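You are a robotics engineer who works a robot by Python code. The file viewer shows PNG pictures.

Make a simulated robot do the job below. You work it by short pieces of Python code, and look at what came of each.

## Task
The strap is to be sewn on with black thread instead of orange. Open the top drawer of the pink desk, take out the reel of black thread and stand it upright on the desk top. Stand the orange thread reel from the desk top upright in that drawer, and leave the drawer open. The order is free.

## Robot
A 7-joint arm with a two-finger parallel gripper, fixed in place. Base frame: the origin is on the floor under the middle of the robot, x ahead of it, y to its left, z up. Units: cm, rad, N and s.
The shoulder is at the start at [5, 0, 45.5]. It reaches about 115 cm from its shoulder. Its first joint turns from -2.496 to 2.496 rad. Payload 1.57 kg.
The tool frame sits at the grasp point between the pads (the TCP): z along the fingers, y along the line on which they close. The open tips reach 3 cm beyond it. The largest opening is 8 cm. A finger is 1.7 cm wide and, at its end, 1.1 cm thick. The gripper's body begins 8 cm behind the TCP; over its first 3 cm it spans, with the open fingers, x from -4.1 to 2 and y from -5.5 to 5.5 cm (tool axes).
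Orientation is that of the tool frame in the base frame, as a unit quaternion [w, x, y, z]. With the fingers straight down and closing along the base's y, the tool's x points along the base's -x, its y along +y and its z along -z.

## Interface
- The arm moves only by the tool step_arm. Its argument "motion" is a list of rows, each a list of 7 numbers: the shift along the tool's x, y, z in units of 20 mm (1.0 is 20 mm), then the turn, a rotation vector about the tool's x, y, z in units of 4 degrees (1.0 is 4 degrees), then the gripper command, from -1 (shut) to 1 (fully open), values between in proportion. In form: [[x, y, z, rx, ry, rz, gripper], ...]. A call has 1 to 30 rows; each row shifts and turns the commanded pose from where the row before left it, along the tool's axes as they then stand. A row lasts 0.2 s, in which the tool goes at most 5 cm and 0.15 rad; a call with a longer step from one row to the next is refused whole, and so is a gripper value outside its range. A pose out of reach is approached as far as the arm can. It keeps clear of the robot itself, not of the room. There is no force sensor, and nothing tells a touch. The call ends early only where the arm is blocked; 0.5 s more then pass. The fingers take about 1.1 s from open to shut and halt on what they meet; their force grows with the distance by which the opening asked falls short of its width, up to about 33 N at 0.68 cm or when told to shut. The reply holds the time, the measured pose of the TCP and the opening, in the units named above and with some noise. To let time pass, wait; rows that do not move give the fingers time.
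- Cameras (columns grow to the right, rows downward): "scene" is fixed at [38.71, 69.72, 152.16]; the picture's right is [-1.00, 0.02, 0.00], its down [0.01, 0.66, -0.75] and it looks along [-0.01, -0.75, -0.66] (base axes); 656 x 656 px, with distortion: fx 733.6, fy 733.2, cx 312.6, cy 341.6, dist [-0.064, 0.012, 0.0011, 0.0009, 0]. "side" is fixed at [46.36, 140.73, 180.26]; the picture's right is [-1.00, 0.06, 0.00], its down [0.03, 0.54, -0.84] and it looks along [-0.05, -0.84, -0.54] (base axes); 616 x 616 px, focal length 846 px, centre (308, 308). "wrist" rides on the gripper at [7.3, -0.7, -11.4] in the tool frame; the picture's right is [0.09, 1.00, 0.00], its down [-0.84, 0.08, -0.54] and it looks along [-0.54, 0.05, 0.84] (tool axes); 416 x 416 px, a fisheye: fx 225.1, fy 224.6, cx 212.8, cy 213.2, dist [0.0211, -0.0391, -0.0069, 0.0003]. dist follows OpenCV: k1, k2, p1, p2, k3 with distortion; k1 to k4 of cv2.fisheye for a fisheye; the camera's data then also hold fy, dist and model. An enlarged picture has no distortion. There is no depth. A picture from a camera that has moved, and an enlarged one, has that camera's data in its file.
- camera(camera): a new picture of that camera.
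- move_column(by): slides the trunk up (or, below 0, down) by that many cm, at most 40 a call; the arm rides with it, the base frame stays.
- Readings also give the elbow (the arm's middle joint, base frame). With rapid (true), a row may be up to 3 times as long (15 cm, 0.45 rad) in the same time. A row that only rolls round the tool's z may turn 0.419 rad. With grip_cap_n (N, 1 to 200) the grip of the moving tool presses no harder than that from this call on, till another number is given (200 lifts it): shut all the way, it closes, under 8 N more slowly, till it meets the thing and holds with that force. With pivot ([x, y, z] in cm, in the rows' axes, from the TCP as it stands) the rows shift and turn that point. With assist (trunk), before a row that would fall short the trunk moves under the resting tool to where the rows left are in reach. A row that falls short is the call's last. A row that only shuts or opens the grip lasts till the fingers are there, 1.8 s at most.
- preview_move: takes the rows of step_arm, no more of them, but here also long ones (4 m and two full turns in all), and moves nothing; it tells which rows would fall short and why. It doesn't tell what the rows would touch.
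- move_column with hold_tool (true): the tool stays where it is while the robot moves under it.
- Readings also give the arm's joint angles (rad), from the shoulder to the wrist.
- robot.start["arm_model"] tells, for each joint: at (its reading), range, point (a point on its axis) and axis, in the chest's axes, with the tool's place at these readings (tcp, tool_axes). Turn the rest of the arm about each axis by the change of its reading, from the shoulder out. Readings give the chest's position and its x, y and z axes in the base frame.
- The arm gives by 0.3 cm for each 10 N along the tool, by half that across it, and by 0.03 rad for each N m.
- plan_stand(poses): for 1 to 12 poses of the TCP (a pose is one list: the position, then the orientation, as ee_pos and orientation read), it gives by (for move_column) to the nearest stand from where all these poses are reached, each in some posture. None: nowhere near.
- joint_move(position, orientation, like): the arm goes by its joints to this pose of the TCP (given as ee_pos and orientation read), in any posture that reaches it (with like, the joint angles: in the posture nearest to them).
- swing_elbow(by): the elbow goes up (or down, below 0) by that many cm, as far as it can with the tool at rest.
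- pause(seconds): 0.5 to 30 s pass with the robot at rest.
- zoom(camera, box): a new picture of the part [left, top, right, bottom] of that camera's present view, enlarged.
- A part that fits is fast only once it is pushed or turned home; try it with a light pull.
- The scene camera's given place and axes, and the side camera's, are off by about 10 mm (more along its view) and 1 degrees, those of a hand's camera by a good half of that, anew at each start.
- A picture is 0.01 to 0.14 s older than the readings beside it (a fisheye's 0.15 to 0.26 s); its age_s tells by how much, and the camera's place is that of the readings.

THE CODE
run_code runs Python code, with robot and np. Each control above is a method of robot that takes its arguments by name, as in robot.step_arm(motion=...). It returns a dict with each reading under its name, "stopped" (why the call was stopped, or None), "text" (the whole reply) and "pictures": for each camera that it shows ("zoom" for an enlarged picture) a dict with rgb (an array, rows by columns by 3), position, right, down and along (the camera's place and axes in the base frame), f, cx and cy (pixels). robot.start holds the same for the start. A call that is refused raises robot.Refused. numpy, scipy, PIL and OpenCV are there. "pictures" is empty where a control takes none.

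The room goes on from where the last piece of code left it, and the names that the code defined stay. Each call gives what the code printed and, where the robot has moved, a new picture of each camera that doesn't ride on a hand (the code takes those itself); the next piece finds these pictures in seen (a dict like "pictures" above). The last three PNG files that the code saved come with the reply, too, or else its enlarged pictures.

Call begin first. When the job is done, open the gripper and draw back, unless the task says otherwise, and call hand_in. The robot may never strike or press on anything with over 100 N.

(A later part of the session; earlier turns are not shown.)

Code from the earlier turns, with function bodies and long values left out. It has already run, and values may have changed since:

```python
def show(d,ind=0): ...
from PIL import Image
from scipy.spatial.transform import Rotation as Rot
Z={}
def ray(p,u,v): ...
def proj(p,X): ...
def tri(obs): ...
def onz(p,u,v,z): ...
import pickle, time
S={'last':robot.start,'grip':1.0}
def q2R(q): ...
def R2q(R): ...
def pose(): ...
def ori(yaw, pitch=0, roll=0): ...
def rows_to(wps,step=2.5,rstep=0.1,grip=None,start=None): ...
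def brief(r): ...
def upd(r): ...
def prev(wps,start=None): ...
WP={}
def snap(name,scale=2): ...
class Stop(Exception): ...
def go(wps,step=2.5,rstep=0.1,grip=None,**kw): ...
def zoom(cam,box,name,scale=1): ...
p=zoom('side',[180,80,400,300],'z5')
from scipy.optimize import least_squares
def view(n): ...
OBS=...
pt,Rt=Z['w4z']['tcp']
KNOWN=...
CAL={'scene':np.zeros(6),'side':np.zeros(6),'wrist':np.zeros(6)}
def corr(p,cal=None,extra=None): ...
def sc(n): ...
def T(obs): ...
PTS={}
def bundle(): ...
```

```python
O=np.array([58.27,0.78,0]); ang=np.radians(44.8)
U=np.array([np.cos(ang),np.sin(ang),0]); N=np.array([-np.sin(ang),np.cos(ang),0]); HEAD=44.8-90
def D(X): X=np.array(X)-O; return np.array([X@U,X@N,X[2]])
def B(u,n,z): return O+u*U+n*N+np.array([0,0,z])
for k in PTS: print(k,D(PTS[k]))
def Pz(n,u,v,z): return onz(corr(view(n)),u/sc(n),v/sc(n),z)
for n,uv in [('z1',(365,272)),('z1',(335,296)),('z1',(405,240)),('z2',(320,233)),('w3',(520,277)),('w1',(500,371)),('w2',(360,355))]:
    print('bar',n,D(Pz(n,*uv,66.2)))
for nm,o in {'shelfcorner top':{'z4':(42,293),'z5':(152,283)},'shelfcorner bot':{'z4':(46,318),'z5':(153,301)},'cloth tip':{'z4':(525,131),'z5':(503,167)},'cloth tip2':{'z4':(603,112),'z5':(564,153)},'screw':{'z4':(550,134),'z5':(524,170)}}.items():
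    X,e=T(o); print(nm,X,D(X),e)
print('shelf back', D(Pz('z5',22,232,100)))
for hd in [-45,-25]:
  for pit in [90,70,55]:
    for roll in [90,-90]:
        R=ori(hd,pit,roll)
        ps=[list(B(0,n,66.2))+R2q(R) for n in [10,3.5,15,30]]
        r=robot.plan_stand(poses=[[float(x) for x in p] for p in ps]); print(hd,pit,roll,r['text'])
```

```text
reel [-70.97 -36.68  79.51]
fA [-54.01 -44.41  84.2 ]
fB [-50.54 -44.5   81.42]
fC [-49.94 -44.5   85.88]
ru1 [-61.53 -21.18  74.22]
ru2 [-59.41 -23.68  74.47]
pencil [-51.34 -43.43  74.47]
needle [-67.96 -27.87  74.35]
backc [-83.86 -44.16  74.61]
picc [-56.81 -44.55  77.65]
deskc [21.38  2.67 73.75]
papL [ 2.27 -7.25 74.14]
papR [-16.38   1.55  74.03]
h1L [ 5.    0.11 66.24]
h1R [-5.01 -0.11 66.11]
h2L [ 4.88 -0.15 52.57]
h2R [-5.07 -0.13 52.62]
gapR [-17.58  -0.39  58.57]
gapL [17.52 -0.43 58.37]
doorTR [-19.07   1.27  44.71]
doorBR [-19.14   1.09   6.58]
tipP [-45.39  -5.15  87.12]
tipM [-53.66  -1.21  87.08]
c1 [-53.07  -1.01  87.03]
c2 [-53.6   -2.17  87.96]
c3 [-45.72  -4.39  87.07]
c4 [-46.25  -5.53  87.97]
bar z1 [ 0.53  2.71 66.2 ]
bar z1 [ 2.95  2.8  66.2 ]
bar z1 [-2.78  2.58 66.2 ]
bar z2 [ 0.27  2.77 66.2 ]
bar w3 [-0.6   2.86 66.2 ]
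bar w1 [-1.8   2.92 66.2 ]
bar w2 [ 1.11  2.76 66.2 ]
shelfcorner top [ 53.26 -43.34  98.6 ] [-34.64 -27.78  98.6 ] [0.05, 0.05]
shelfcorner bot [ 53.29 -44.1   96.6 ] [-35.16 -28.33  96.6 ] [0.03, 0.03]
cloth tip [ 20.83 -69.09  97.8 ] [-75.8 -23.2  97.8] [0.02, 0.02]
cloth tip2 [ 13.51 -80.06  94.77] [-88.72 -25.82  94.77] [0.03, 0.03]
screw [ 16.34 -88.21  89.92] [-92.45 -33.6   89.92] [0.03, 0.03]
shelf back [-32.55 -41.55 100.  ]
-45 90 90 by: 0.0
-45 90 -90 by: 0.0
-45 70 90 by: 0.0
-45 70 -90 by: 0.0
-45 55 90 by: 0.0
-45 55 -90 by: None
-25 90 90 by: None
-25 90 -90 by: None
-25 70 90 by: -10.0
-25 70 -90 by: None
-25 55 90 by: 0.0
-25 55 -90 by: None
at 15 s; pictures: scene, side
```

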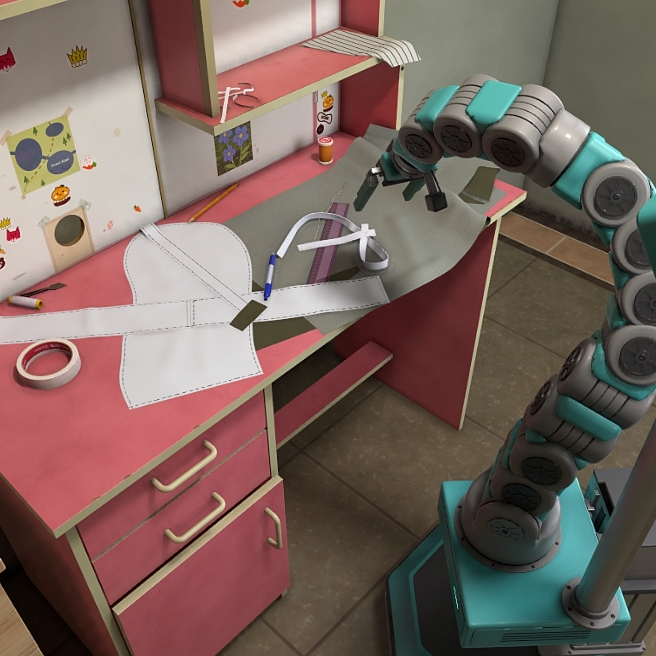

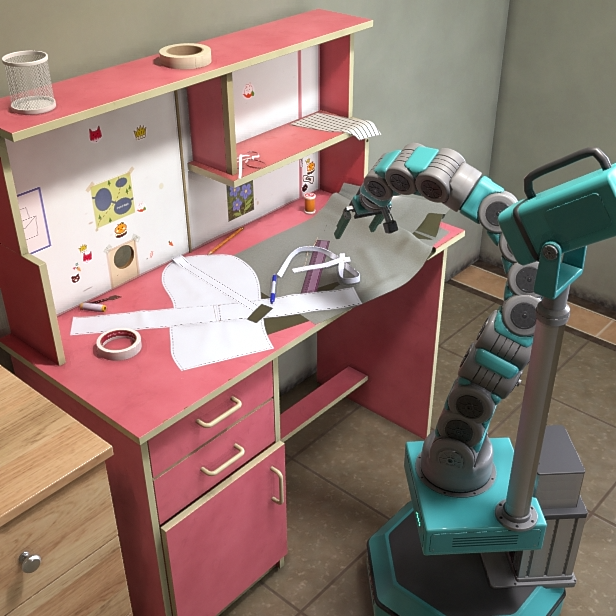

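```python
AM=robot.start['arm_model']
AT=np.array(AM['at']); AX=np.array(AM['axis']); PT=np.array(AM['point']); RG=np.array(AM['range'])
TCP0=np.array(AM['tcp']); RT0=np.array(AM['tool_axes']).T
def fk(q,cz=54.05,pts=False):
    R=np.eye(3); t=np.array([-0.05,0.1,cz]); out=[]
    for i in range(7):
        out.append(R@PT[i]+t)
        Ri=Rot.from_rotvec(AX[i]*(q[i]-AT[i])).as_matrix()
        t=t+R@(PT[i]-Ri@PT[i]); R=R@Ri
    p=R@TCP0+t
    return (p,R@RT0,np.array(out)) if pts else (p,R@RT0)
for q,cz,pp in [([-0.29,-0.037,-0.143,0.311,-0.024,0.621,1.124],54.05,[37.97,9.96,86.18]),([-0.063,0.103,-0.253,0.14,0.19,0.688,1.23],54.8,[50.25,19.86,85.81]),([0.457,-0.112,0.188,0.37,-0.777,0.503,0.66],54.05,[24.73,-34.95,89.97])]:
    p,R,pts=fk(q,cz,True); print(p,pp,R2q(R),pts[3])
def ik(p,R,q0,cz=54.05,w=0.02,qref=None):
    mid=RG.mean(1); half=(RG[:,1]-RG[:,0])/2; nrm=np.linalg.norm(AX,axis=1)
    def res(q):
        a,b=fk(q,cz)
        reg=((q-mid)/half)**3*w*5 if qref is None else (q-qref)*nrm*w*5
        return np.concatenate([(a-p),Rot.from_matrix(R.T@b).as_rotvec()*30,reg])
    s=least_squares(res,np.clip(q0,RG[:,0]+1e-3,RG[:,1]-1e-3),bounds=(RG[:,0],RG[:,1]),max_nfev=80)
    e=np.linalg.norm(res(s.x)[:6]); m=np.max(np.abs((s.x-mid)/half))
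    return s.x,e,m
rng=np.random.default_rng(0)
def iks(p,R,cz=54.05,n=12):
    sols=[]
    for i in range(n):
        q0=RG[:,0]+(RG[:,1]-RG[:,0])*(0.15+0.7*rng.random(7))
        q,e,m=ik(p,R,q0,cz)
        if e<0.2 and not any(np.abs(q-s[0]).max()<0.15 for s in sols): sols.append((q,m))
    return sorted(sols,key=lambda s:s[1])
t0=time.time()
for cz in [54,40]:
  for pit in [90,65]:
    for roll in [90]:
        R=ori(HEAD,pit,roll)
        for n in [3.5,30]:
            print('cz',cz,'pit',pit,'roll',roll,'n',n)
            for q,m in iks(B(0,n,66.2),R,cz,8): print('   ',q,round(m,2),'elb',fk(q,cz,True)[2][3],'wr',fk(q,cz,True)[2][5])
print(time.time()-t0)
```

```text
[42.44  9.55 85.34] [37.97, 9.96, 86.18] [0.15479890445692696, 0.4080649109548651, 0.8970788942081904, -0.06906363147520896] [ 13.26   8.42 104.49]
[55.23 16.04 80.76] [50.25, 19.86, 85.81] [0.1569337879143447, 0.40960717210881037, 0.8957918650055489, -0.07176827542695578] [27.84 11.42 95.92]
[ 28.08 -34.85  89.  ] [24.73, -34.95, 89.97] [0.2490436949378589, 0.548639919799187, 0.780049611857796, -0.16880189410946214] [  3.46  -8.19 105.44]
cz 54 pit 90 roll 90 n 3.5
    [-0.28  0.21  0.03  0.51  1.07 -0.45  1.11] 0.7 elb [36.25  7.36 88.48] wr [40.65 18.51 66.2 ]
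    [-0.57  0.23 -0.35  0.53 -1.17  0.38 -1.92] 0.76 elb [23.42 27.58 82.35] wr [40.66 18.52 66.2 ]
    [-0.    0.62 -0.53 -0.3  -1.92  0.5   2.14] 1.0 elb [23.93 18.18 47.22] wr [40.65 18.52 66.2 ]
cz 54 pit 90 roll 90 n 30
    [-0.86  0.19 -0.16  0.57  1.9  -0.47  1.22] 0.83 elb [19.94 27.28 89.34] wr [21.98 37.32 66.2 ]
    [-0.93  0.61 -0.31 -0.28 -2.26  0.64  2.19] 0.96 elb [10.71 27.87 45.61] wr [21.98 37.32 66.2 ]
    [-0.17  0.62 -0.53 -0.3   1.07 -0.53 -0.98] 1.0 elb [20.03 21.1  46.88] wr [21.98 37.33 66.19]
    [-1.63  0.61  0.52 -0.3   1.85 -0.56 -1.01] 1.0 elb [22.31 20.4  47.38] wr [21.98 37.32 66.19]
cz 54 pit 65 roll 90 n 3.5
    [-0.31  0.15  0.21  0.51  1.13 -0.37  0.78] 0.71 elb [33.91 -0.09 91.98] wr [42.07 17.09 75.28]
    [-0.86  0.54  0.42 -0.24  2.45 -0.52 -1.12] 0.89 elb [34.66  9.96 52.16] wr [42.07 17.09 75.28]
    [ 2.18 -0.38 -0.55 -0.27 -2.12 -0.31  0.68] 0.94 elb [29.41  2.72 91.83] wr [42.07 17.09 75.28]
    [-1.53  0.47  0.59 -0.28 -1.09  0.57  1.88] 0.96 elb [25.55 23.11 57.1 ] wr [42.07 17.09 75.29]
cz 54 pit 65 roll 90 n 30
    [-1.21  0.14 -0.13  0.47 -0.71  0.5  -2.37] 0.79 elb [ 9.33 27.02 94.35] wr [23.4  35.9  75.29]
    [-0.93  0.15  0.19  0.56  1.59 -0.49  1.16] 0.82 elb [27.88 17.65 92.25] wr [23.4  35.89 75.28]
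    [-0.88  0.14  0.06  0.57  1.75 -0.43  1.13] 0.84 elb [24.52 19.44 94.48] wr [23.4  35.89 75.29]
    [-2.05  0.5   0.49 -0.26 -1.62  0.68  2.14] 1.0 elb [ 8.54 31.65 55.25] wr [23.4  35.89 75.29]
cz 40 pit 90 roll 90 n 3.5
    [-0.21  0.09 -0.08  0.5   1.31 -0.36  0.81] 0.69 elb [26.82  7.74 84.45] wr [40.65 18.52 66.2 ]
    [ 0.39  0.45 -0.43 -0.22  1.93 -0.52 -1.02] 0.85 elb [38.71  3.18 46.17] wr [40.66 18.52 66.19]
    [-0.89  0.49  0.43 -0.26  2.24 -0.4  -1.25] 0.92 elb [35.66 12.27 42.19] wr [40.66 18.52 66.19]
cz 40 pit 90 roll 90 n 30
    [-0.84  0.08 -0.18  0.55  1.91 -0.47  0.81] 0.79 elb [14.15 21.16 84.02] wr [21.98 37.32 66.2 ]
    [-0.26  0.44 -0.44 -0.28  1.29 -0.61 -1.35] 0.96 elb [29.95 23.12 46.84] wr [21.98 37.33 66.19]
cz 40 pit 65 roll 90 n 3.5
    [-0.31  0.07  0.17  0.48  1.42 -0.36  0.39] 0.65 elb [26.98 -0.78 84.95] wr [42.07 17.09 75.28]
    [ 0.3   0.37 -0.34 -0.17  2.36 -0.64 -0.92] 0.94 elb [40.78  2.54 54.62] wr [42.07 17.09 75.28]
    [-0.19  0.02 -0.47  0.37 -0.14  0.37  2.91] 0.97 elb [17.37 19.54 80.17] wr [42.08 17.09 75.29]
    [-2.46 -0.2   0.57 -0.29 -0.41 -0.15 -0.01] 1.0 elb [17.86 14.35 82.1 ] wr [42.07 17.09 75.28]
cz 40 pit 65 roll 90 n 30
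    [-0.9   0.05  0.05  0.53  1.9  -0.47  0.7 ] 0.75 elb [18.87 13.94 87.03] wr [23.4  35.89 75.28]
    [-1.96  0.34  0.37 -0.2  -1.96  0.61  2.09] 0.9 elb [ 6.04 35.73 56.88] wr [23.4  35.89 75.29]
    [-1.6   0.4   0.46 -0.27  1.67 -0.56 -1.32] 0.93 elb [21.08 30.54 50.66] wr [23.4  35.9  75.28]
    [-0.8   0.41 -0.03 -0.3   1.51 -0.68 -1.53] 1.0 elb [30.28 27.98 52.26] wr [23.4  35.9  75.28]
8.355361223220825
at 15 s; pictures: none, as the robot has not moved
```

```python
def Ry(a): c,s=np.cos(a),np.sin(a); return np.array([[c,0,s],[0,1,0],[-s,0,c]])
def Rx(a): c,s=np.cos(a),np.sin(a); return np.array([[1,0,0],[0,c,-s],[0,s,c]])
def Rz(a): c,s=np.cos(a),np.sin(a); return np.array([[c,-s,0],[s,c,0],[0,0,1]])
def chain(q,L,cz):
    p=np.array([4.98+L[9],-0.05+L[10],cz+L[0]]); R=Rz(-q[0]); P=[]
    for i in range(3):
        if i: p=p+R[:,2]*L[1]
        P.append(p); R=R@Ry(q[1])
    for i in range(2):
        p=p+R[:,2]*(L[3] if i else L[2]); P.append(p); R=R@Rx(q[2])
    for i in range(4):
        p=p+R[:,2]*(L[5] if i else L[4]); P.append(p); R=R@Ry(q[3])
    R=R@Rz(q[4])
    for i in range(3):
        p=p+R[:,2]*(L[7] if i else L[6]); P.append(p); R=R@Ry(q[5])
    R=R@Rz(q[6]); p=p+R[:,2]*L[8]
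    return p,R,np.array(P)
DATA=[([-0.276,-0.028,0.033,0.412,-0.065,0.527,0.281],54.05,[38.75,7.99,73.69],[16.23,1.4,104.67]),
([-0.29,-0.037,-0.143,0.311,-0.024,0.621,1.124],54.05,[37.97,9.96,86.18],[9.35,9.33,107.07]),
([-0.063,0.103,-0.253,0.14,0.19,0.688,1.23],54.8,[50.25,19.86,85.81],[23.54,16.65,103.79]),
([-0.148,-0.024,-0.157,0.302,-0.049,0.59,1.002],54.8,[42.95,5.77,88.05],[12.2,9.92,107.25]),
([0.457,-0.112,0.188,0.37,-0.777,0.503,0.66],54.05,[24.73,-34.95,89.97],[0.07,-8.03,106.06])]
def rs(L):
    out=[]
    p,R,P=chain(AT,L,0)
    out+=list(P[2]-PT[1])+list(P[4]-PT[2])+list(P[8]-PT[3])+list(P[11]-PT[5])+list(p-TCP0)
    for q,cz,t,e in DATA:
        p,R,P=chain(q,L,cz); out+=list((p-t)*.7)+list((P[8]-e)*.3)
    return np.array(out+list((L-L0)*0.01))
L0=np.array([0,7.2,7.2,7.2,7.2,7.2,10,7.2,21.5,0,0])
s=least_squares(rs,L0); LL=s.x; print(LL,np.abs(s.fun).max()); print(s.fun)
print(chain(AT,LL,0)[1],RT0)
```

```text
[-0.91  7.67  6.58  7.81  7.26  7.16 13.64  7.17 21.53  0.05 -0.  ] 0.1261518965808456
[ 0.02  0.02  0.    0.02  0.02  0.   -0.03  0.02 -0.02  0.05  0.04 -0.02
  0.04  0.01 -0.04 -0.01 -0.04  0.05  0.01  0.01  0.09 -0.02 -0.    0.07
  0.05  0.07 -0.01 -0.   -0.02  0.01  0.04 -0.02  0.02 -0.13 -0.06 -0.06
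 -0.   -0.01  0.07  0.   -0.03 -0.01 -0.08 -0.07 -0.04 -0.01  0.   -0.01
  0.01  0.   -0.    0.04 -0.    0.    0.   -0.  ]
[[-1.  0.  0.]
 [ 0.  1.  0.]
 [-0.  0. -1.]] [[-1.  0.  0.]
 [ 0.  1.  0.]
 [-0.  0. -1.]]
at 15 s; pictures: none, as the robot has not moved
```

```python
def fk(q,cz=54.05,pts=False):
    p,R,P=chain(q,LL,cz)
    return (p,R,P) if pts else (p,R)
np.set_printoptions(precision=2,suppress=True,linewidth=160)
t0=time.time()
for cz in [54,42]:
  for pit in [90,65]:
    for roll in [90,-90]:
        R=ori(HEAD,pit,roll)
        print('cz',cz,'pit',pit,'roll',roll)
        for q,m in iks(B(0,4.5,66.2),R,cz,8):
            print('   ',q,round(m,2),'elb',fk(q,cz,True)[2][8])
            for n in [12,20,28,36,44]:
                q,e,m=ik(B(0,n,66.2),R,q,cz)
                if n in(28,44): print('        ',n,q,round(e,2),round(m,2),'elb',fk(q,cz,True)[2][8])
print(time.time()-t0)
```

```text
cz 54 pit 90 roll 90
    [-0.69  0.14 -0.25  0.59  1.83 -0.4   1.2 ] 0.89 elb [22.82 25.88 85.31]
         28 [-1.24  0.16 -0.21  0.54  2.32 -0.53  0.99] 0.0 0.81 elb [ 7.62 33.38 85.86]
         44 [-1.43  0.22 -0.24  0.43  2.51 -0.65  0.85] 0.0 0.96 elb [-0.73 37.83 84.17]
cz 54 pit 90 roll -90
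    [-0.67  0.14 -0.32  0.59 -1.21  0.36  1.17] 0.89 elb [21.6  27.11 84.02]
         28 [-1.18  0.16 -0.36  0.54 -0.62  0.49  0.86] 0.0 0.77 elb [ 4.35 33.83 83.44]
         44 [-1.31  0.21 -0.37  0.42 -0.48  0.64  0.75] 0.0 0.94 elb [-2.72 37.18 82.47]
    [-0.69  0.14 -0.23  0.6   1.82 -0.4  -1.94] 0.89 elb [23.02 25.66 85.5 ]
         28 [-1.26  0.16 -0.17  0.54  2.27 -0.54 -2.13] 0.0 0.8 elb [ 8.42 33.2  86.3 ]
         44 [-1.46  0.22 -0.2   0.43  2.46 -0.66 -2.26] 0.0 0.97 elb [-0.11 37.95 84.56]
cz 54 pit 65 roll 90
    [-0.62  0.06 -0.07  0.55 -1.26  0.36 -2.41] 0.8 elb [23.07 15.96 94.78]
         28 [-1.18  0.08 -0.13  0.52 -0.75  0.48 -2.4 ] 0.0 0.8 elb [ 9.72 25.82 94.33]
         44 [-1.35  0.14 -0.23  0.42 -0.45  0.59 -2.45] 0.0 0.86 elb [ 1.06 32.21 91.8 ]
    [-0.63  0.06 -0.03  0.55  1.83 -0.37  0.74] 0.81 elb [23.52 15.15 94.95]
         28 [-1.23  0.08 -0.04  0.52  2.25 -0.52  0.82] 0.0 0.79 elb [12.02 24.7  95.04]
         44 [-1.49  0.15 -0.07  0.42  2.47 -0.61  0.82] 0.0 0.9 elb [ 4.23 31.97 93.18]
    [-0.37  0.04 -0.62  0.53  0.15  0.2   3.  ] 1.0 elb [16.67 26.23 84.4 ]
         28 [-0.8   0.01 -0.63  0.48  0.24  0.4   3.  ] 4.75 1.0 elb [ 1.11 27.82 86.5 ]
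         44 [-0.83  0.01 -0.63  0.37  0.28  0.55  3.  ] 9.59 1.0 elb [-4.24 28.32 87.83]
cz 54 pit 65 roll -90
    [-0.51  0.06 -0.32  0.55 -0.79  0.25  0.51] 0.79 elb [19.65 21.89 91.53]
         28 [-1.07  0.08 -0.32  0.51 -0.45  0.43  0.54] 0.0 0.72 elb [ 5.51 27.71 91.71]
         44 [-1.26  0.14 -0.33  0.41 -0.31  0.58  0.6 ] 0.0 0.85 elb [-0.78 32.21 90.41]
    [-0.54  0.06 -0.24  0.55 -0.96  0.28  0.61] 0.8 elb [20.67 20.2  92.88]
         28 [-1.07  0.08 -0.32  0.51 -0.45  0.43  0.54] 0.0 0.72 elb [ 5.51 27.71 91.71]
         44 [-1.26  0.14 -0.33  0.41 -0.31  0.58  0.6 ] 0.0 0.85 elb [-0.78 32.21 90.41]
    [-0.6   0.06 -0.1   0.55 -1.21  0.34  0.71] 0.8 elb [22.57 16.88 94.51]
         28 [-1.07  0.08 -0.32  0.51 -0.45  0.43  0.54] 0.0 0.72 elb [ 5.51 27.71 91.71]
         44 [-1.26  0.14 -0.33  0.41 -0.31  0.58  0.6 ] 0.0 0.85 elb [-0.78 32.21 90.41]
    [-0.66  0.06  0.03  0.55  1.75 -0.4  -2.38] 0.81 elb [24.41 13.48 95.14]
         28 [-1.26  0.08  0.01  0.52  2.19 -0.53 -2.29] 0.0 0.79 elb [13.2  24.1  95.24]
         44 [-1.53  0.15 -0.03  0.42  2.42 -0.62 -2.29] 0.0 0.92 elb [ 5.06 31.87 93.37]
cz 42 pit 90 roll 90
    [-0.63  0.06 -0.28  0.56 -1.23  0.38 -2.34] 0.81 elb [17.59 22.03 80.43]
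         28 [-1.16  0.09 -0.32  0.5  -0.77  0.54 -2.54] 0.0 0.85 elb [ 3.32 28.33 79.5 ]
         44 [-1.27  0.15 -0.38  0.38 -0.6   0.68 -2.67] 0.0 1.0 elb [-3.52 32.99 76.86]
    [-0.65  0.06 -0.23  0.56  1.85 -0.4   0.81] 0.82 elb [18.18 21.06 81.19]
         28 [-1.18  0.09 -0.29  0.5   2.33 -0.55  0.62] 0.0 0.81 elb [ 3.93 28.09 80.06]
         44 [-1.27  0.15 -0.38  0.38  2.54 -0.68  0.47] 0.0 1.0 elb [-3.52 32.99 76.86]
cz 42 pit 90 roll -90
    [-0.61  0.06 -0.33  0.56 -1.16  0.35  0.77] 0.81 elb [17.01 22.96 79.56]
         28 [-1.11  0.08 -0.38  0.5  -0.67  0.52  0.53] 0.0 0.77 elb [ 2.07 28.79 78.13]
         44 [-1.23  0.14 -0.41  0.38 -0.57  0.68  0.44] 0.0 0.99 elb [-3.89 32.92 76.32]
cz 42 pit 65 roll 90
    [-0.66  0.02  0.01  0.49  1.91 -0.43  0.35] 0.67 elb [19.71 10.85 88.35]
         28 [-1.15  0.04 -0.13  0.45  2.36 -0.56  0.44] 0.0 0.83 elb [ 7.69 21.08 87.69]
         44 [-1.36  0.11 -0.18  0.35  2.54 -0.68  0.48] 0.0 1.0 elb [ 1.26 28.31 85.5 ]
    [-0.21 -0.01 -0.51  0.46 -0.04  0.27  2.85] 0.95 elb [15.12 22.91 80.71]
         28 [-0.63 -0.03 -0.62  0.4   0.12  0.48  3.  ] 0.0 1.0 elb [ 0.16 27.25 77.5 ]
         44 [-0.55 -0.02 -0.63  0.24  0.21  0.67  3.  ] 3.92 1.0 elb [-3.89 28.85 78.  ]
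cz 42 pit 65 roll -90
    [-0.42  0.01 -0.28  0.48 -0.66  0.31  0.1 ] 0.64 elb [16.37 18.28 85.64]
         28 [-0.95  0.03 -0.34  0.44 -0.43  0.51  0.22] 0.0 0.74 elb [ 3.36 23.99 84.49]
         44 [-1.14  0.1  -0.35  0.33 -0.36  0.66  0.33] 0.0 0.97 elb [-1.43 28.87 83.11]
    [-0.1  -0.04 -0.62  0.44 -2.84 -0.28  2.64] 0.99 elb [15.05 24.5  77.64]
         28 [-0.47 -0.06 -0.63  0.37 -2.86 -0.5   2.86] 3.27 1.0 elb [ 1.08 27.11 78.29]
         44 [-0.48 -0.04 -0.63  0.22 -2.86 -0.68  3.  ] 4.15 1.0 elb [-3.39 29.01 78.3 ]
    [-0.29  0.   -0.43  0.47  2.86 -0.28  3.  ] 1.0 elb [15.41 21.41 82.75]
         28 [-0.76  0.   -0.41  0.4   2.86 -0.5   3.  ] 5.93 1.0 elb [ 3.16 23.92 84.62]
         44 [-0.87  0.07 -0.45  0.27  2.86 -0.68  3.  ] 9.28 1.0 elb [-1.02 28.84 82.66]
11.442430257797241
at 15 s; pictures: none, as the robot has not moved
```

```python
RH=ori(HEAD,75,-90)
BAR=B(0,2.8,66.2)
GR=BAR-1.5*RH[:,2]
PRE=GR-9*RH[:,2]
print(GR,PRE,D(PRE))
w=[(B(-15,12,90),ori(HEAD,35,0)),(B(0,18,82),ori(HEAD,50,-45)),(B(0,18,72),RH),(PRE,RH)]
prev(w)
prev(w+[(GR,RH),(GR+32*N,RH)])
```

```text
[55.28  3.79 66.59] [49.15  9.96 68.92] [-0.   12.94 68.92]
24 rows: every row is in reach
16 rows: every row is in reach
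at 15 s; pictures: scene, side
```

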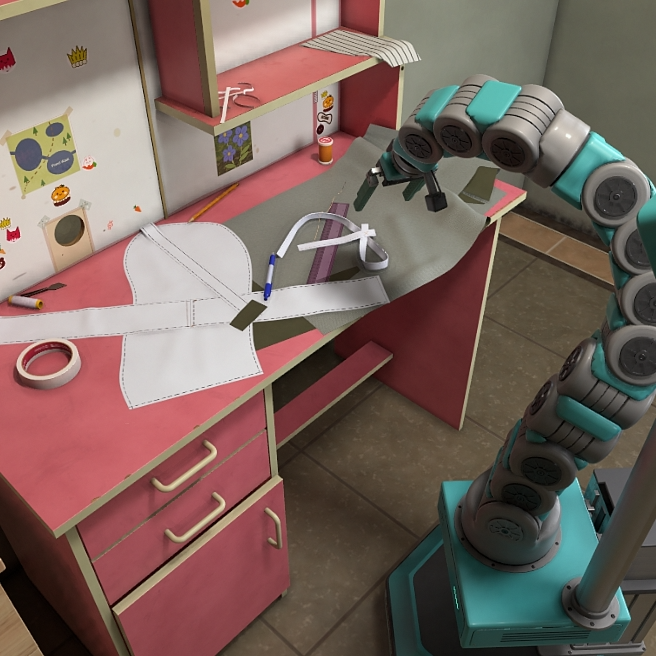

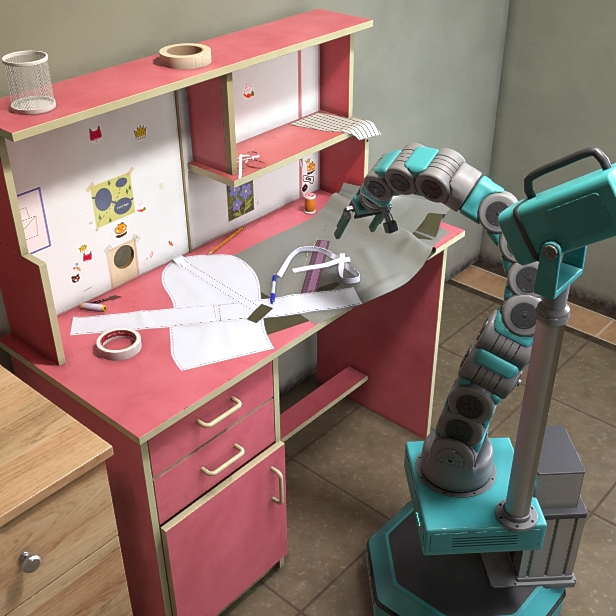

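```python
go([(B(-17,5,88),ori(-45,25,0))])
go([(B(0,16,80),ori(HEAD,45,-45))])
go([(B(0,17,71),RH),(PRE,RH)],grip=0.1)
upd(robot.pause(seconds=0.5)); snap('w5')
zoom('wrist',[110,90,310,290],'w5z')
```

```text
t 18.5 pos [42.71, -7.77, 87.7] q [0.199, 0.374, 0.902, -0.085] open 8.0 J [-0.045, -0.047, -0.007, 0.335, -0.307, 0.548, 0.761] elb [11.28, 1.13, 107.56] trunk [-17.5, 3.5]  
  err [ 0.03 -0.12 -0.3 ] [-0.27 -0.01  0.02]
t 20.8 pos [46.97, 12.1, 80.18] q [0.272, -0.001, 0.923, -0.272] open 8.0 J [-0.593, 0.0, -0.168, 0.405, -0.449, 0.463, 0.668] elb [12.83, 15.22, 103.09] trunk [-17.5, 3.5]  
  err [-0.03 -0.03  0.18] [-0.04  0.31  0.25]
t 23.6 pos [49.13, 10.12, 68.66] q [0.23, -0.303, 0.735, -0.561] open 4.39 J [-0.86, 0.068, -0.178, 0.562, -1.04, 0.403, 0.792] elb [15.78, 22.79, 92.9] trunk [-17.5, 3.5]  
  err [-0.02  0.16 -0.26] [ 0.34 -0.1   0.08]
t 24.1 pos [49.1, 10.1, 68.66] q [0.23, -0.303, 0.736, -0.561] open 4.39 J [-0.86, 0.068, -0.178, 0.562, -1.04, 0.403, 0.792] elb [15.78, 22.79, 92.9] trunk [-17.5, 3.5]
at 24 s; pictures: scene, side, w5.png, w5z.png
```

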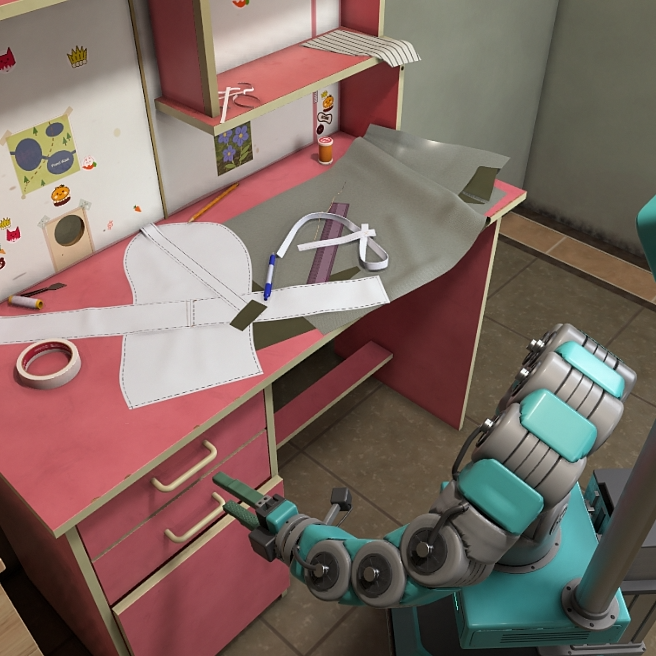

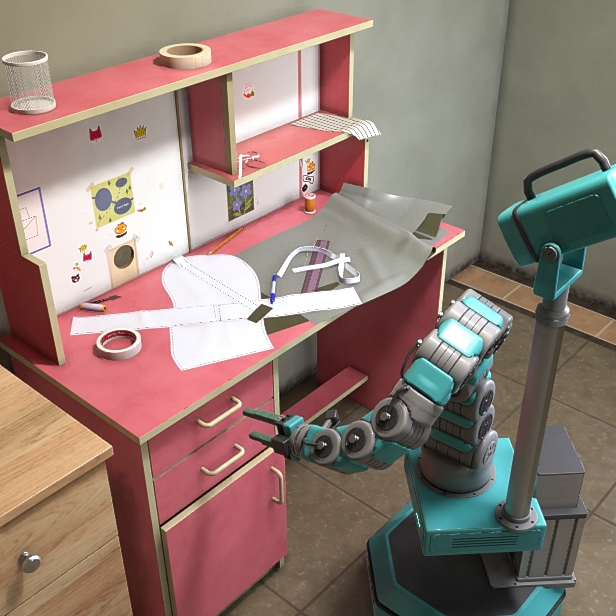

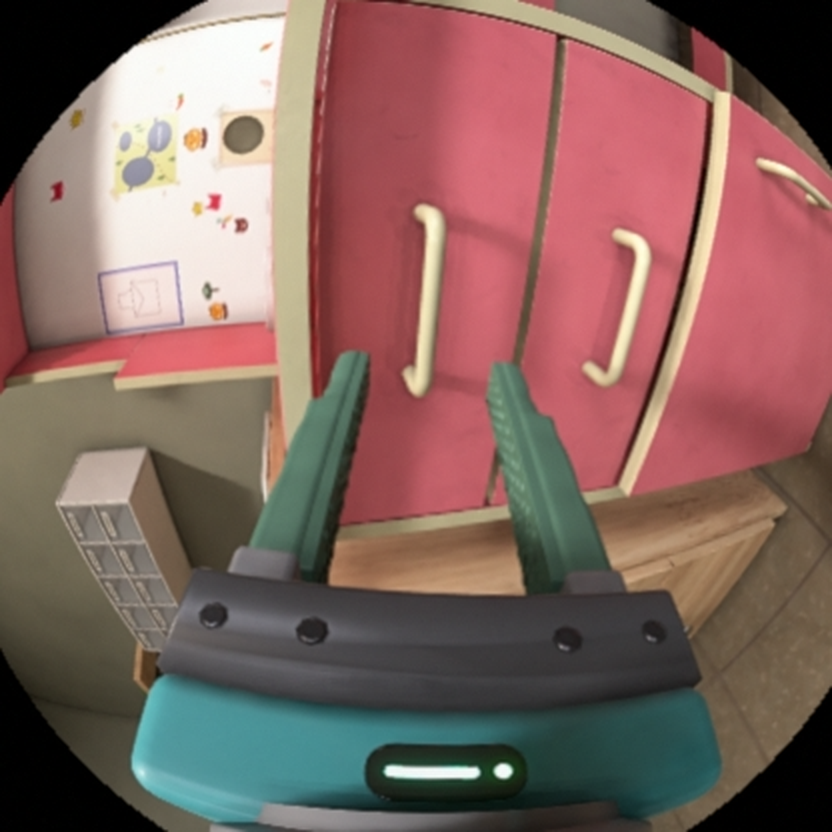

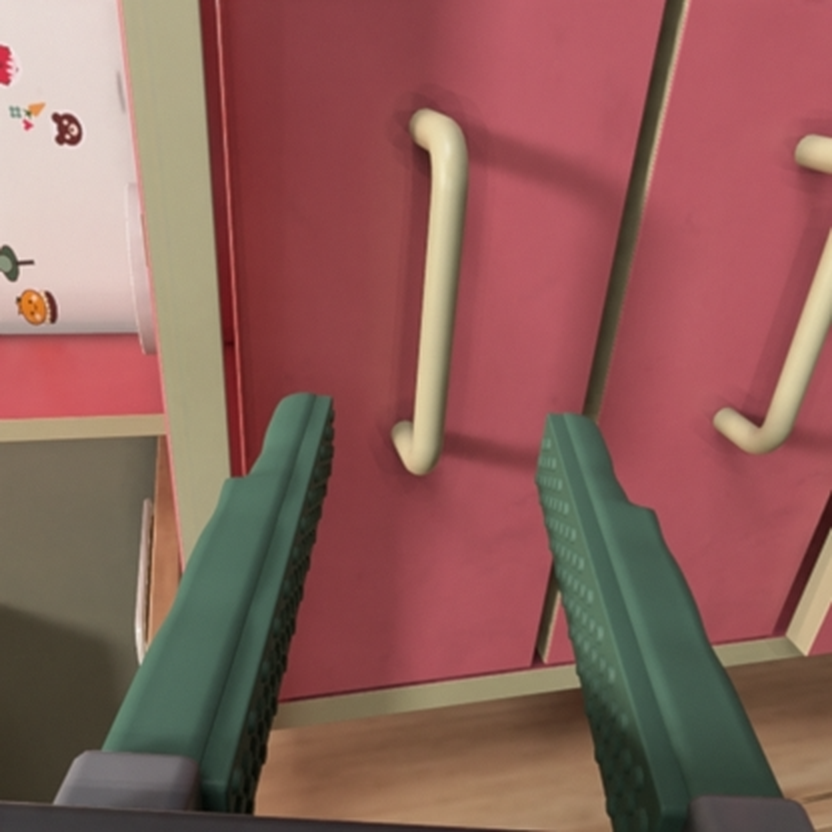

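```python
def PJ(n,X): return proj(corr(view(n)),X)*sc(n)
for X in [B(-5,0,66.15),B(5,0,66.15),B(-3,2.8,66.2),B(0,2.8,66.2),B(3,2.8,66.2)]: print(PJ('w5z',X))
go([(GR-3*RH[:,2],RH)],step=1.5)
go([(GR,RH)],step=0.8)
upd(robot.pause(seconds=0.5))
zoom('wrist',[130,110,300,280],'w6z')
zoom('scene',[130,410,290,570],'z6')
zoom('side',[180,370,300,490],'z7')
```

```text
[425.33 122.6 ]
[403.16 433.86]
[443.66 217.79]
[434.25 324.66]
[426.1  417.25]
t 25.6 pos [53.38, 5.79, 67.44] q [0.233, -0.3, 0.734, -0.563] open 4.39 J [-0.688, 0.079, -0.232, 0.569, -1.096, 0.339, 0.834] elb [19.15, 22.7, 91.04] trunk [-17.5, 3.5]  
  err [ 0.15 -0.06  0.08] [-0.08 -0.08 -0.27]
t 27.4 pos [55.23, 4.0, 66.69] q [0.233, -0.3, 0.734, -0.563] open 4.39 J [-0.607, 0.087, -0.262, 0.571, -1.119, 0.309, 0.862] elb [20.87, 22.36, 90.15] trunk [-17.5, 3.5]  
  err [-0.05  0.21  0.1 ] [-0.08 -0.08 -0.27]
t 27.9 pos [55.23, 3.98, 66.69] q [0.233, -0.3, 0.734, -0.563] open 4.39 J [-0.607, 0.087, -0.262, 0.571, -1.119, 0.309, 0.862] elb [20.87, 22.36, 90.15] trunk [-17.5, 3.5]
at 28 s; pictures: scene, side, w6z.png, z6.png, z7.png
```

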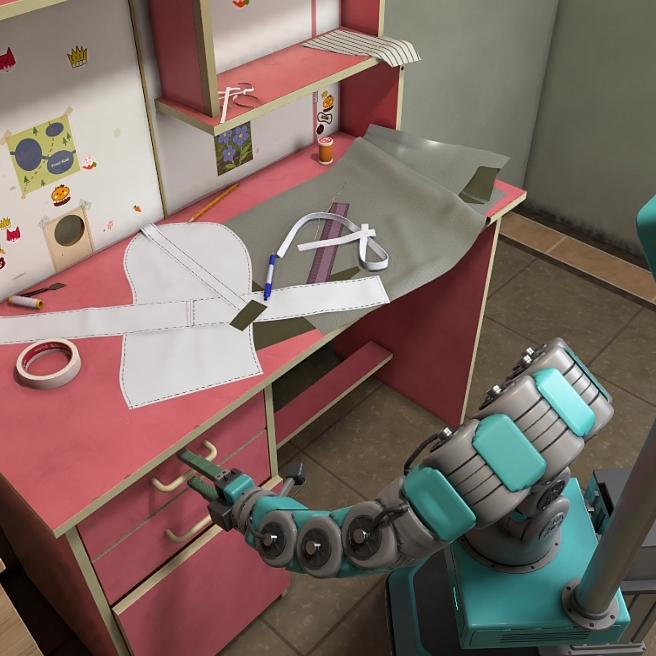

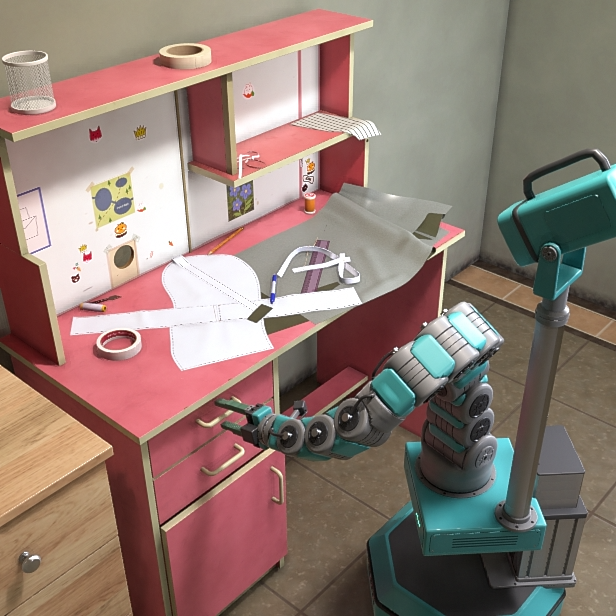

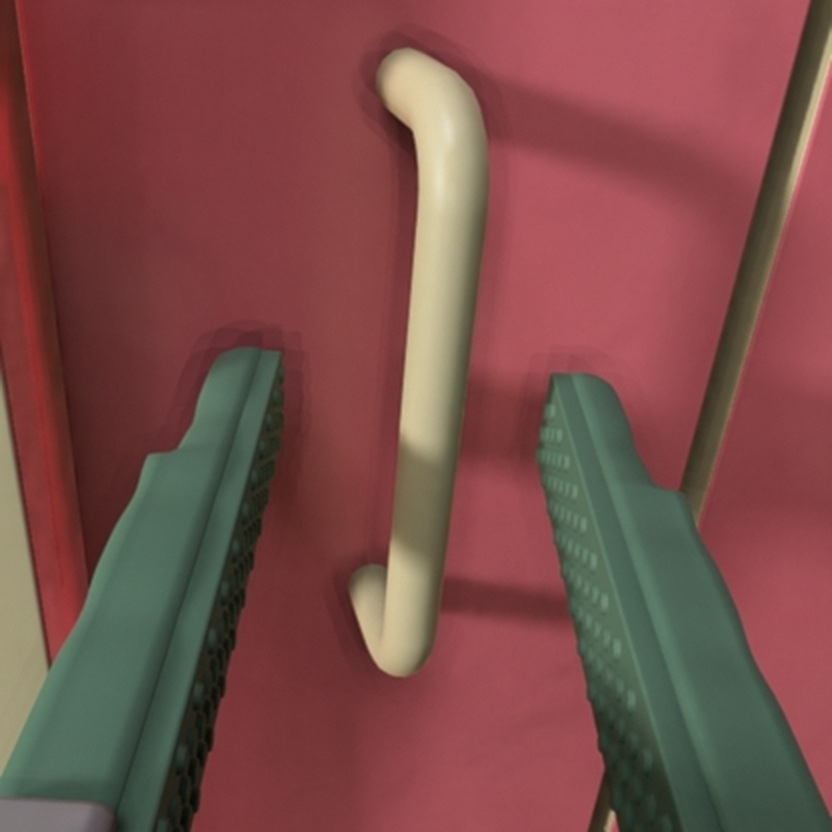

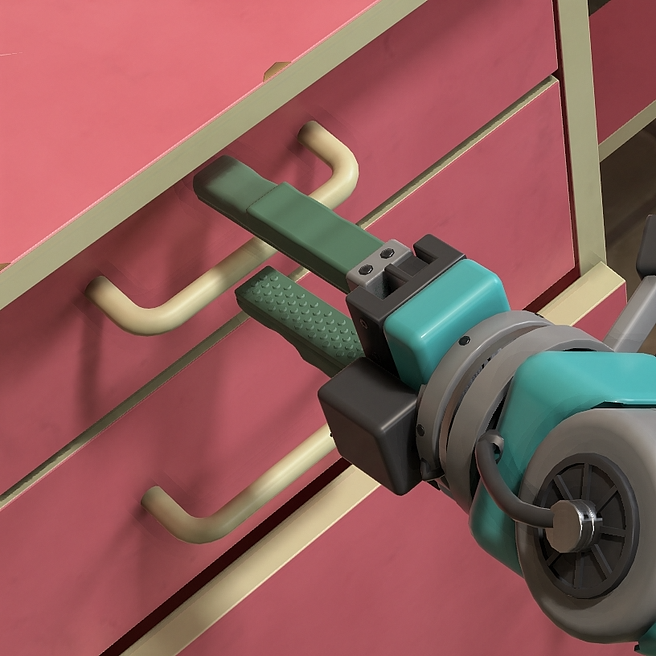

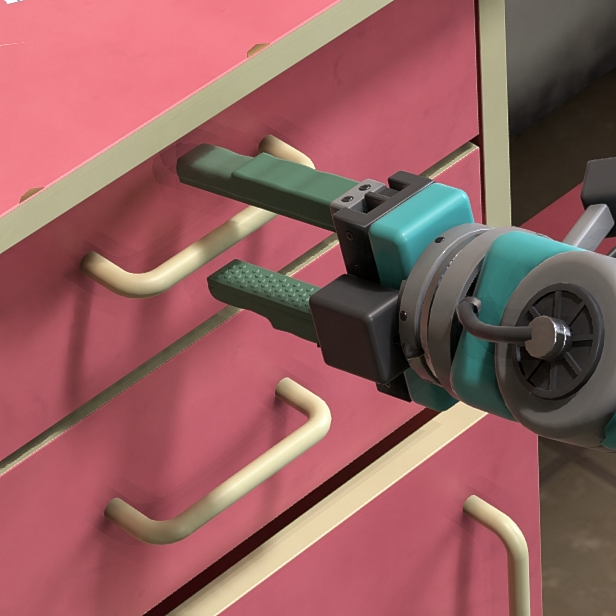

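```python
def grip(g,**kw):
    S['grip']=g
    r=robot.step_arm(motion=[[0,0,0,0,0,0,g]],**kw); return upd(r)
def smooth(p1,R1=None,vmax=0.8,**kw):
    # straight move with soft start and stop
    p,R=pose(); p1=np.array(p1,float); R1=R if R1 is None else R1
    d=np.linalg.norm(p1-p); n=int(max(3,np.ceil(d/vmax*1.25)))
    v=np.minimum(1,np.minimum(np.arange(1,n+1),np.arange(n,0,-1))/max(1.5,min(4,n/4))); s=np.cumsum(v)/v.sum()
    rv=Rot.from_matrix(R.T@R1).as_rotvec()
    return go([(p+(p1-p)*a,R@Rot.from_rotvec(rv*a).as_matrix()) for a in s],step=4.5,rstep=0.14,**kw)
G1=GR+0.2*RH[:,1]
go([(G1,RH)])
grip(-1)
upd(robot.pause(seconds=0.5))
p,R=pose(); PG=p.copy(); print(D(p))
smooth(p+6*N,R,vmax=0.5)
zoom('wrist',[130,110,300,280],'w7z')
zoom('scene',[110,380,330,600],'z8')
```

```text
t 28.4 pos [55.28, 3.74, 66.4] q [0.231, -0.307, 0.733, -0.562] open 4.39 J [-0.606, 0.084, -0.265, 0.572, -1.122, 0.304, 0.86] elb [20.6, 22.42, 90.28] trunk [-17.5, 3.5]  
  err [ 0.04 -0.09  0.  ] [0.2  0.26 0.45]
t 29.4 pos [55.12, 3.85, 66.35] q [0.23, -0.306, 0.733, -0.562] open 0.97 J [-0.606, 0.086, -0.265, 0.572, -1.121, 0.304, 0.859] elb [20.63, 22.55, 90.03] trunk [-17.5, 3.5]  
t 29.9 pos [55.12, 3.85, 66.35] q [0.231, -0.306, 0.734, -0.56] open 0.97 J [-0.606, 0.086, -0.265, 0.572, -1.121, 0.304, 0.859] elb [20.64, 22.53, 90.01] trunk [-17.5, 3.5]  
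[-0.07  4.4  66.35]
t 33.4 pos [51.05, 7.9, 66.44] q [0.232, -0.305, 0.732, -0.563] open 0.97 J [-0.78, 0.082, -0.236, 0.578, -1.038, 0.351, 0.853] elb [17.21, 23.96, 91.0] trunk [-17.5, 3.5]  
  err [ 0.16 -0.21  0.09] [-0.44 -0.03  0.  ]
at 33 s; pictures: scene, side, w7z.png, z8.png
```

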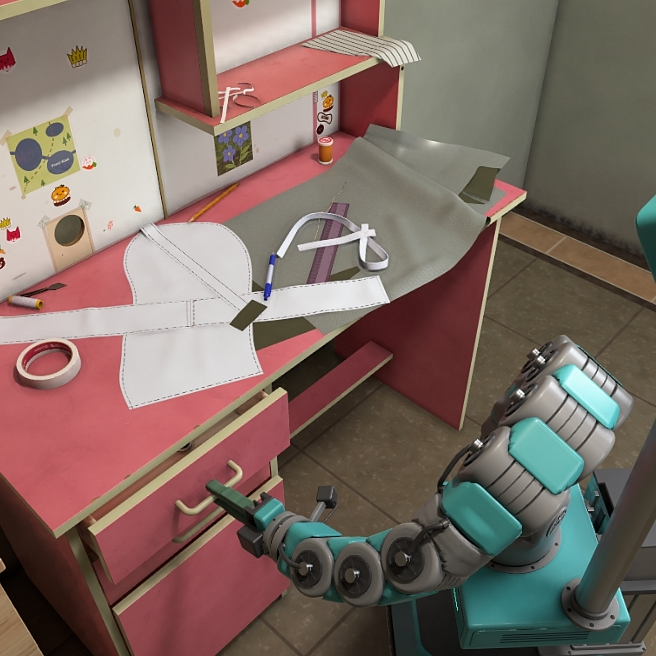

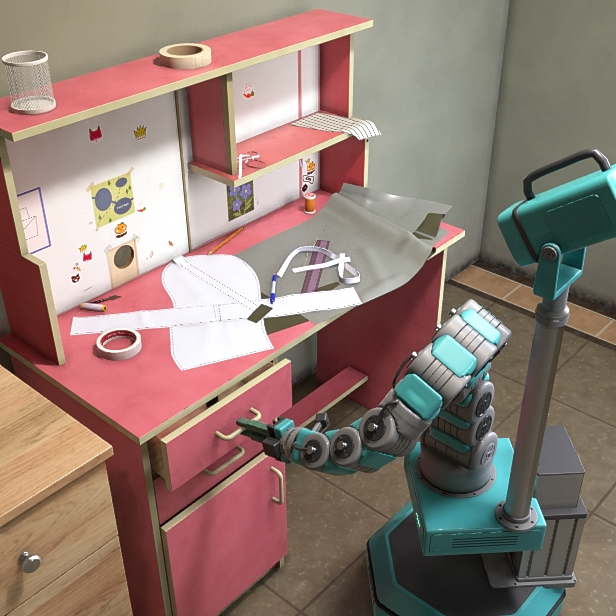

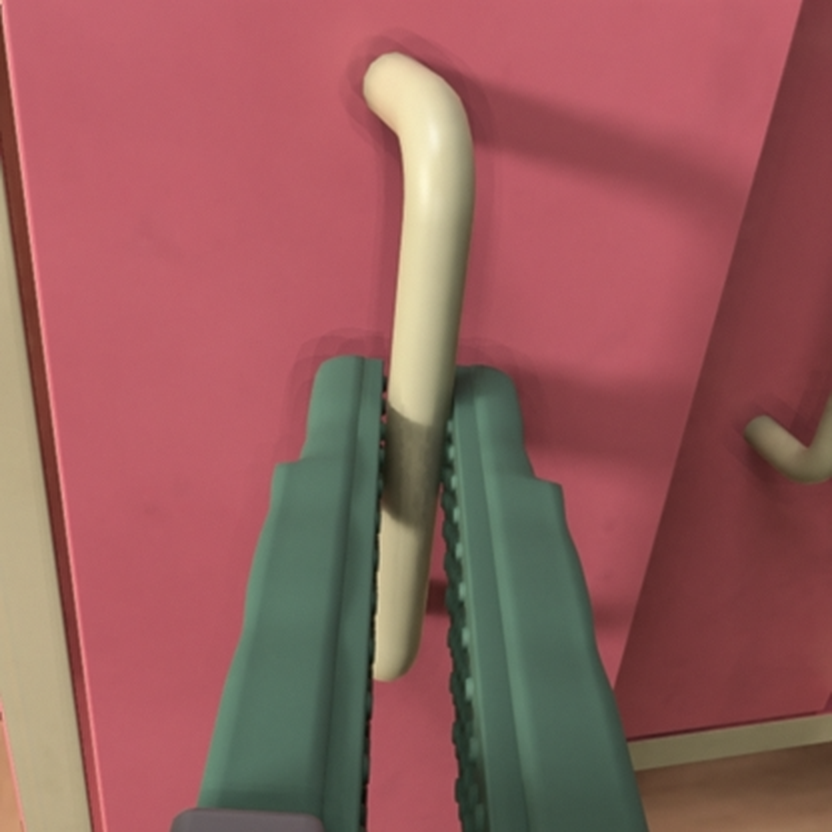

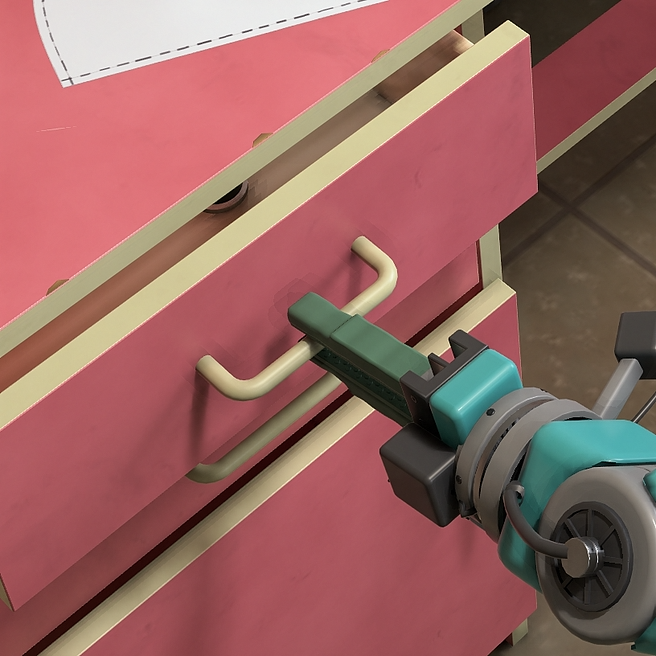

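```python
smooth(PG+18*N,RH,vmax=0.6)
zoom('wrist',[130,110,300,280],'w8z')
zoom('scene',[90,380,350,640],'z9')
```

```text
t 38.8 pos [42.41, 16.5, 66.36] q [0.231, -0.304, 0.731, -0.565] open 0.97 J [-1.105, 0.094, -0.164, 0.552, -0.887, 0.463, 0.857] elb [11.69, 26.74, 91.52] trunk [-17.5, 3.5]  
  err [-0.03 -0.12  0.01] [-0.26  0.02  0.35]
at 39 s; pictures: scene, side, w8z.png, z9.png
```

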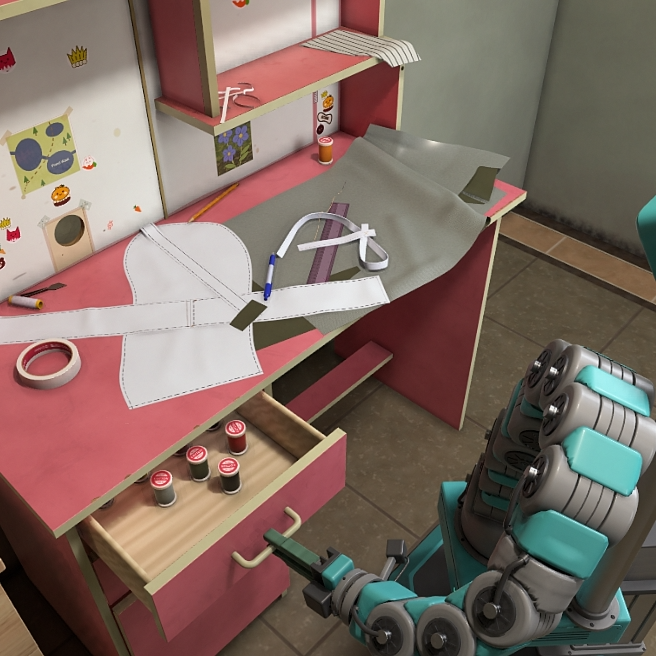

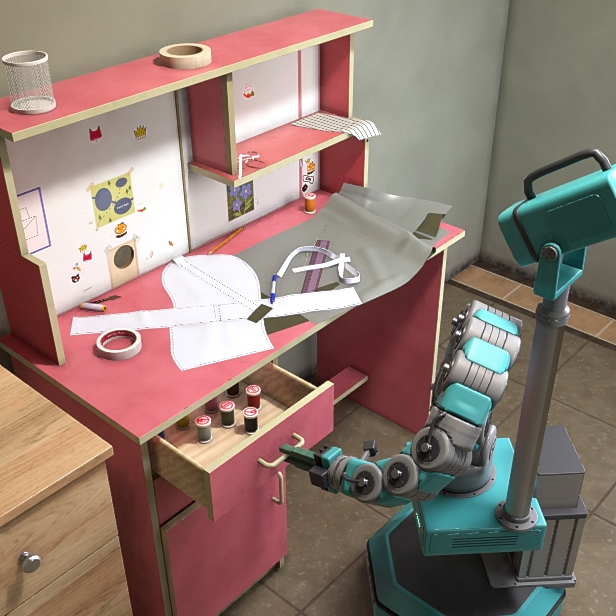

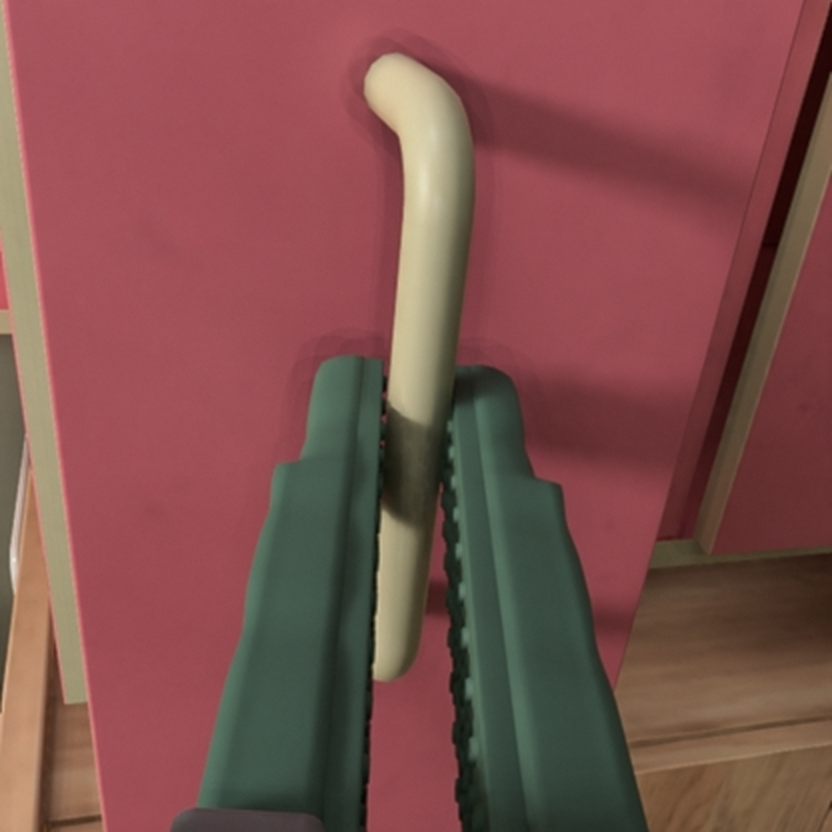

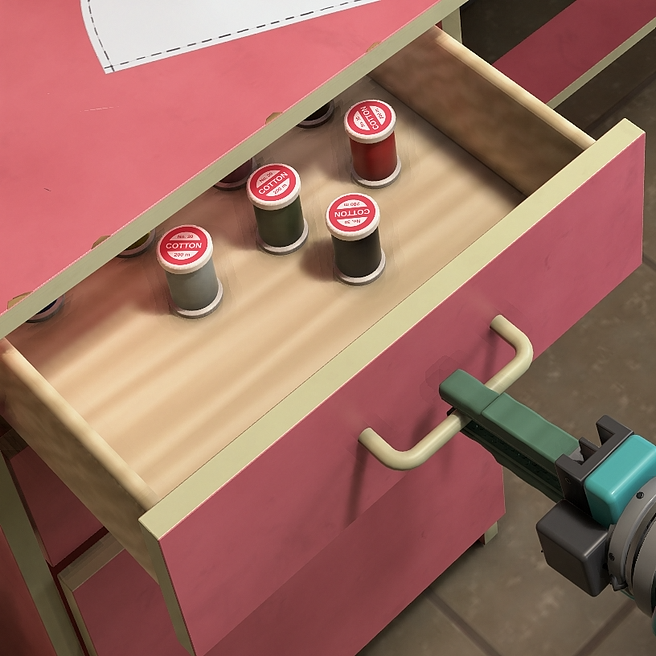

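```python
for d in [21,24,26.5]:
    smooth(PG+d*N,RH,vmax=0.45)
    e=(pose()[0]-(PG+d*N))@N
    print(d,'lag',e)
    if e<-0.45: break
zoom('wrist',[130,110,300,280],'w9z')
zoom('scene',[100,400,320,620],'z10')
zoom('side',[160,360,320,520],'z11')
```

```text
t 41.1 pos [40.28, 18.76, 66.38] q [0.23, -0.302, 0.734, -0.563] open 0.97 J [-1.173, 0.103, -0.154, 0.538, -0.841, 0.489, 0.853] elb [10.16, 27.83, 91.88] trunk [-17.5, 3.5]  
  err [-0.04  0.01  0.03] [ 0.08 -0.21  0.09]
21 lag 0.03647135761927065
t 43.1 pos [38.16, 20.86, 66.42] q [0.229, -0.301, 0.734, -0.564] open 0.97 J [-1.237, 0.11, -0.134, 0.524, -0.82, 0.517, 0.859] elb [9.18, 28.61, 91.31] trunk [-17.5, 3.5]  
  err [-0.05 -0.02  0.07] [ 0.   -0.39  0.09]
24 lag 0.020394429468788586
t 44.8 pos [36.39, 22.65, 66.39] q [0.233, -0.3, 0.732, -0.565] open 0.97 J [-1.285, 0.119, -0.136, 0.513, -0.787, 0.532, 0.86] elb [7.95, 29.41, 91.38] trunk [-17.5, 3.5]  
  err [-0.06 -0.    0.04] [-0.38 -0.1  -0.15]
26.5 lag 0.037728599504718616
at 45 s; pictures: scene, side, w9z.png, z10.png, z11.png
```

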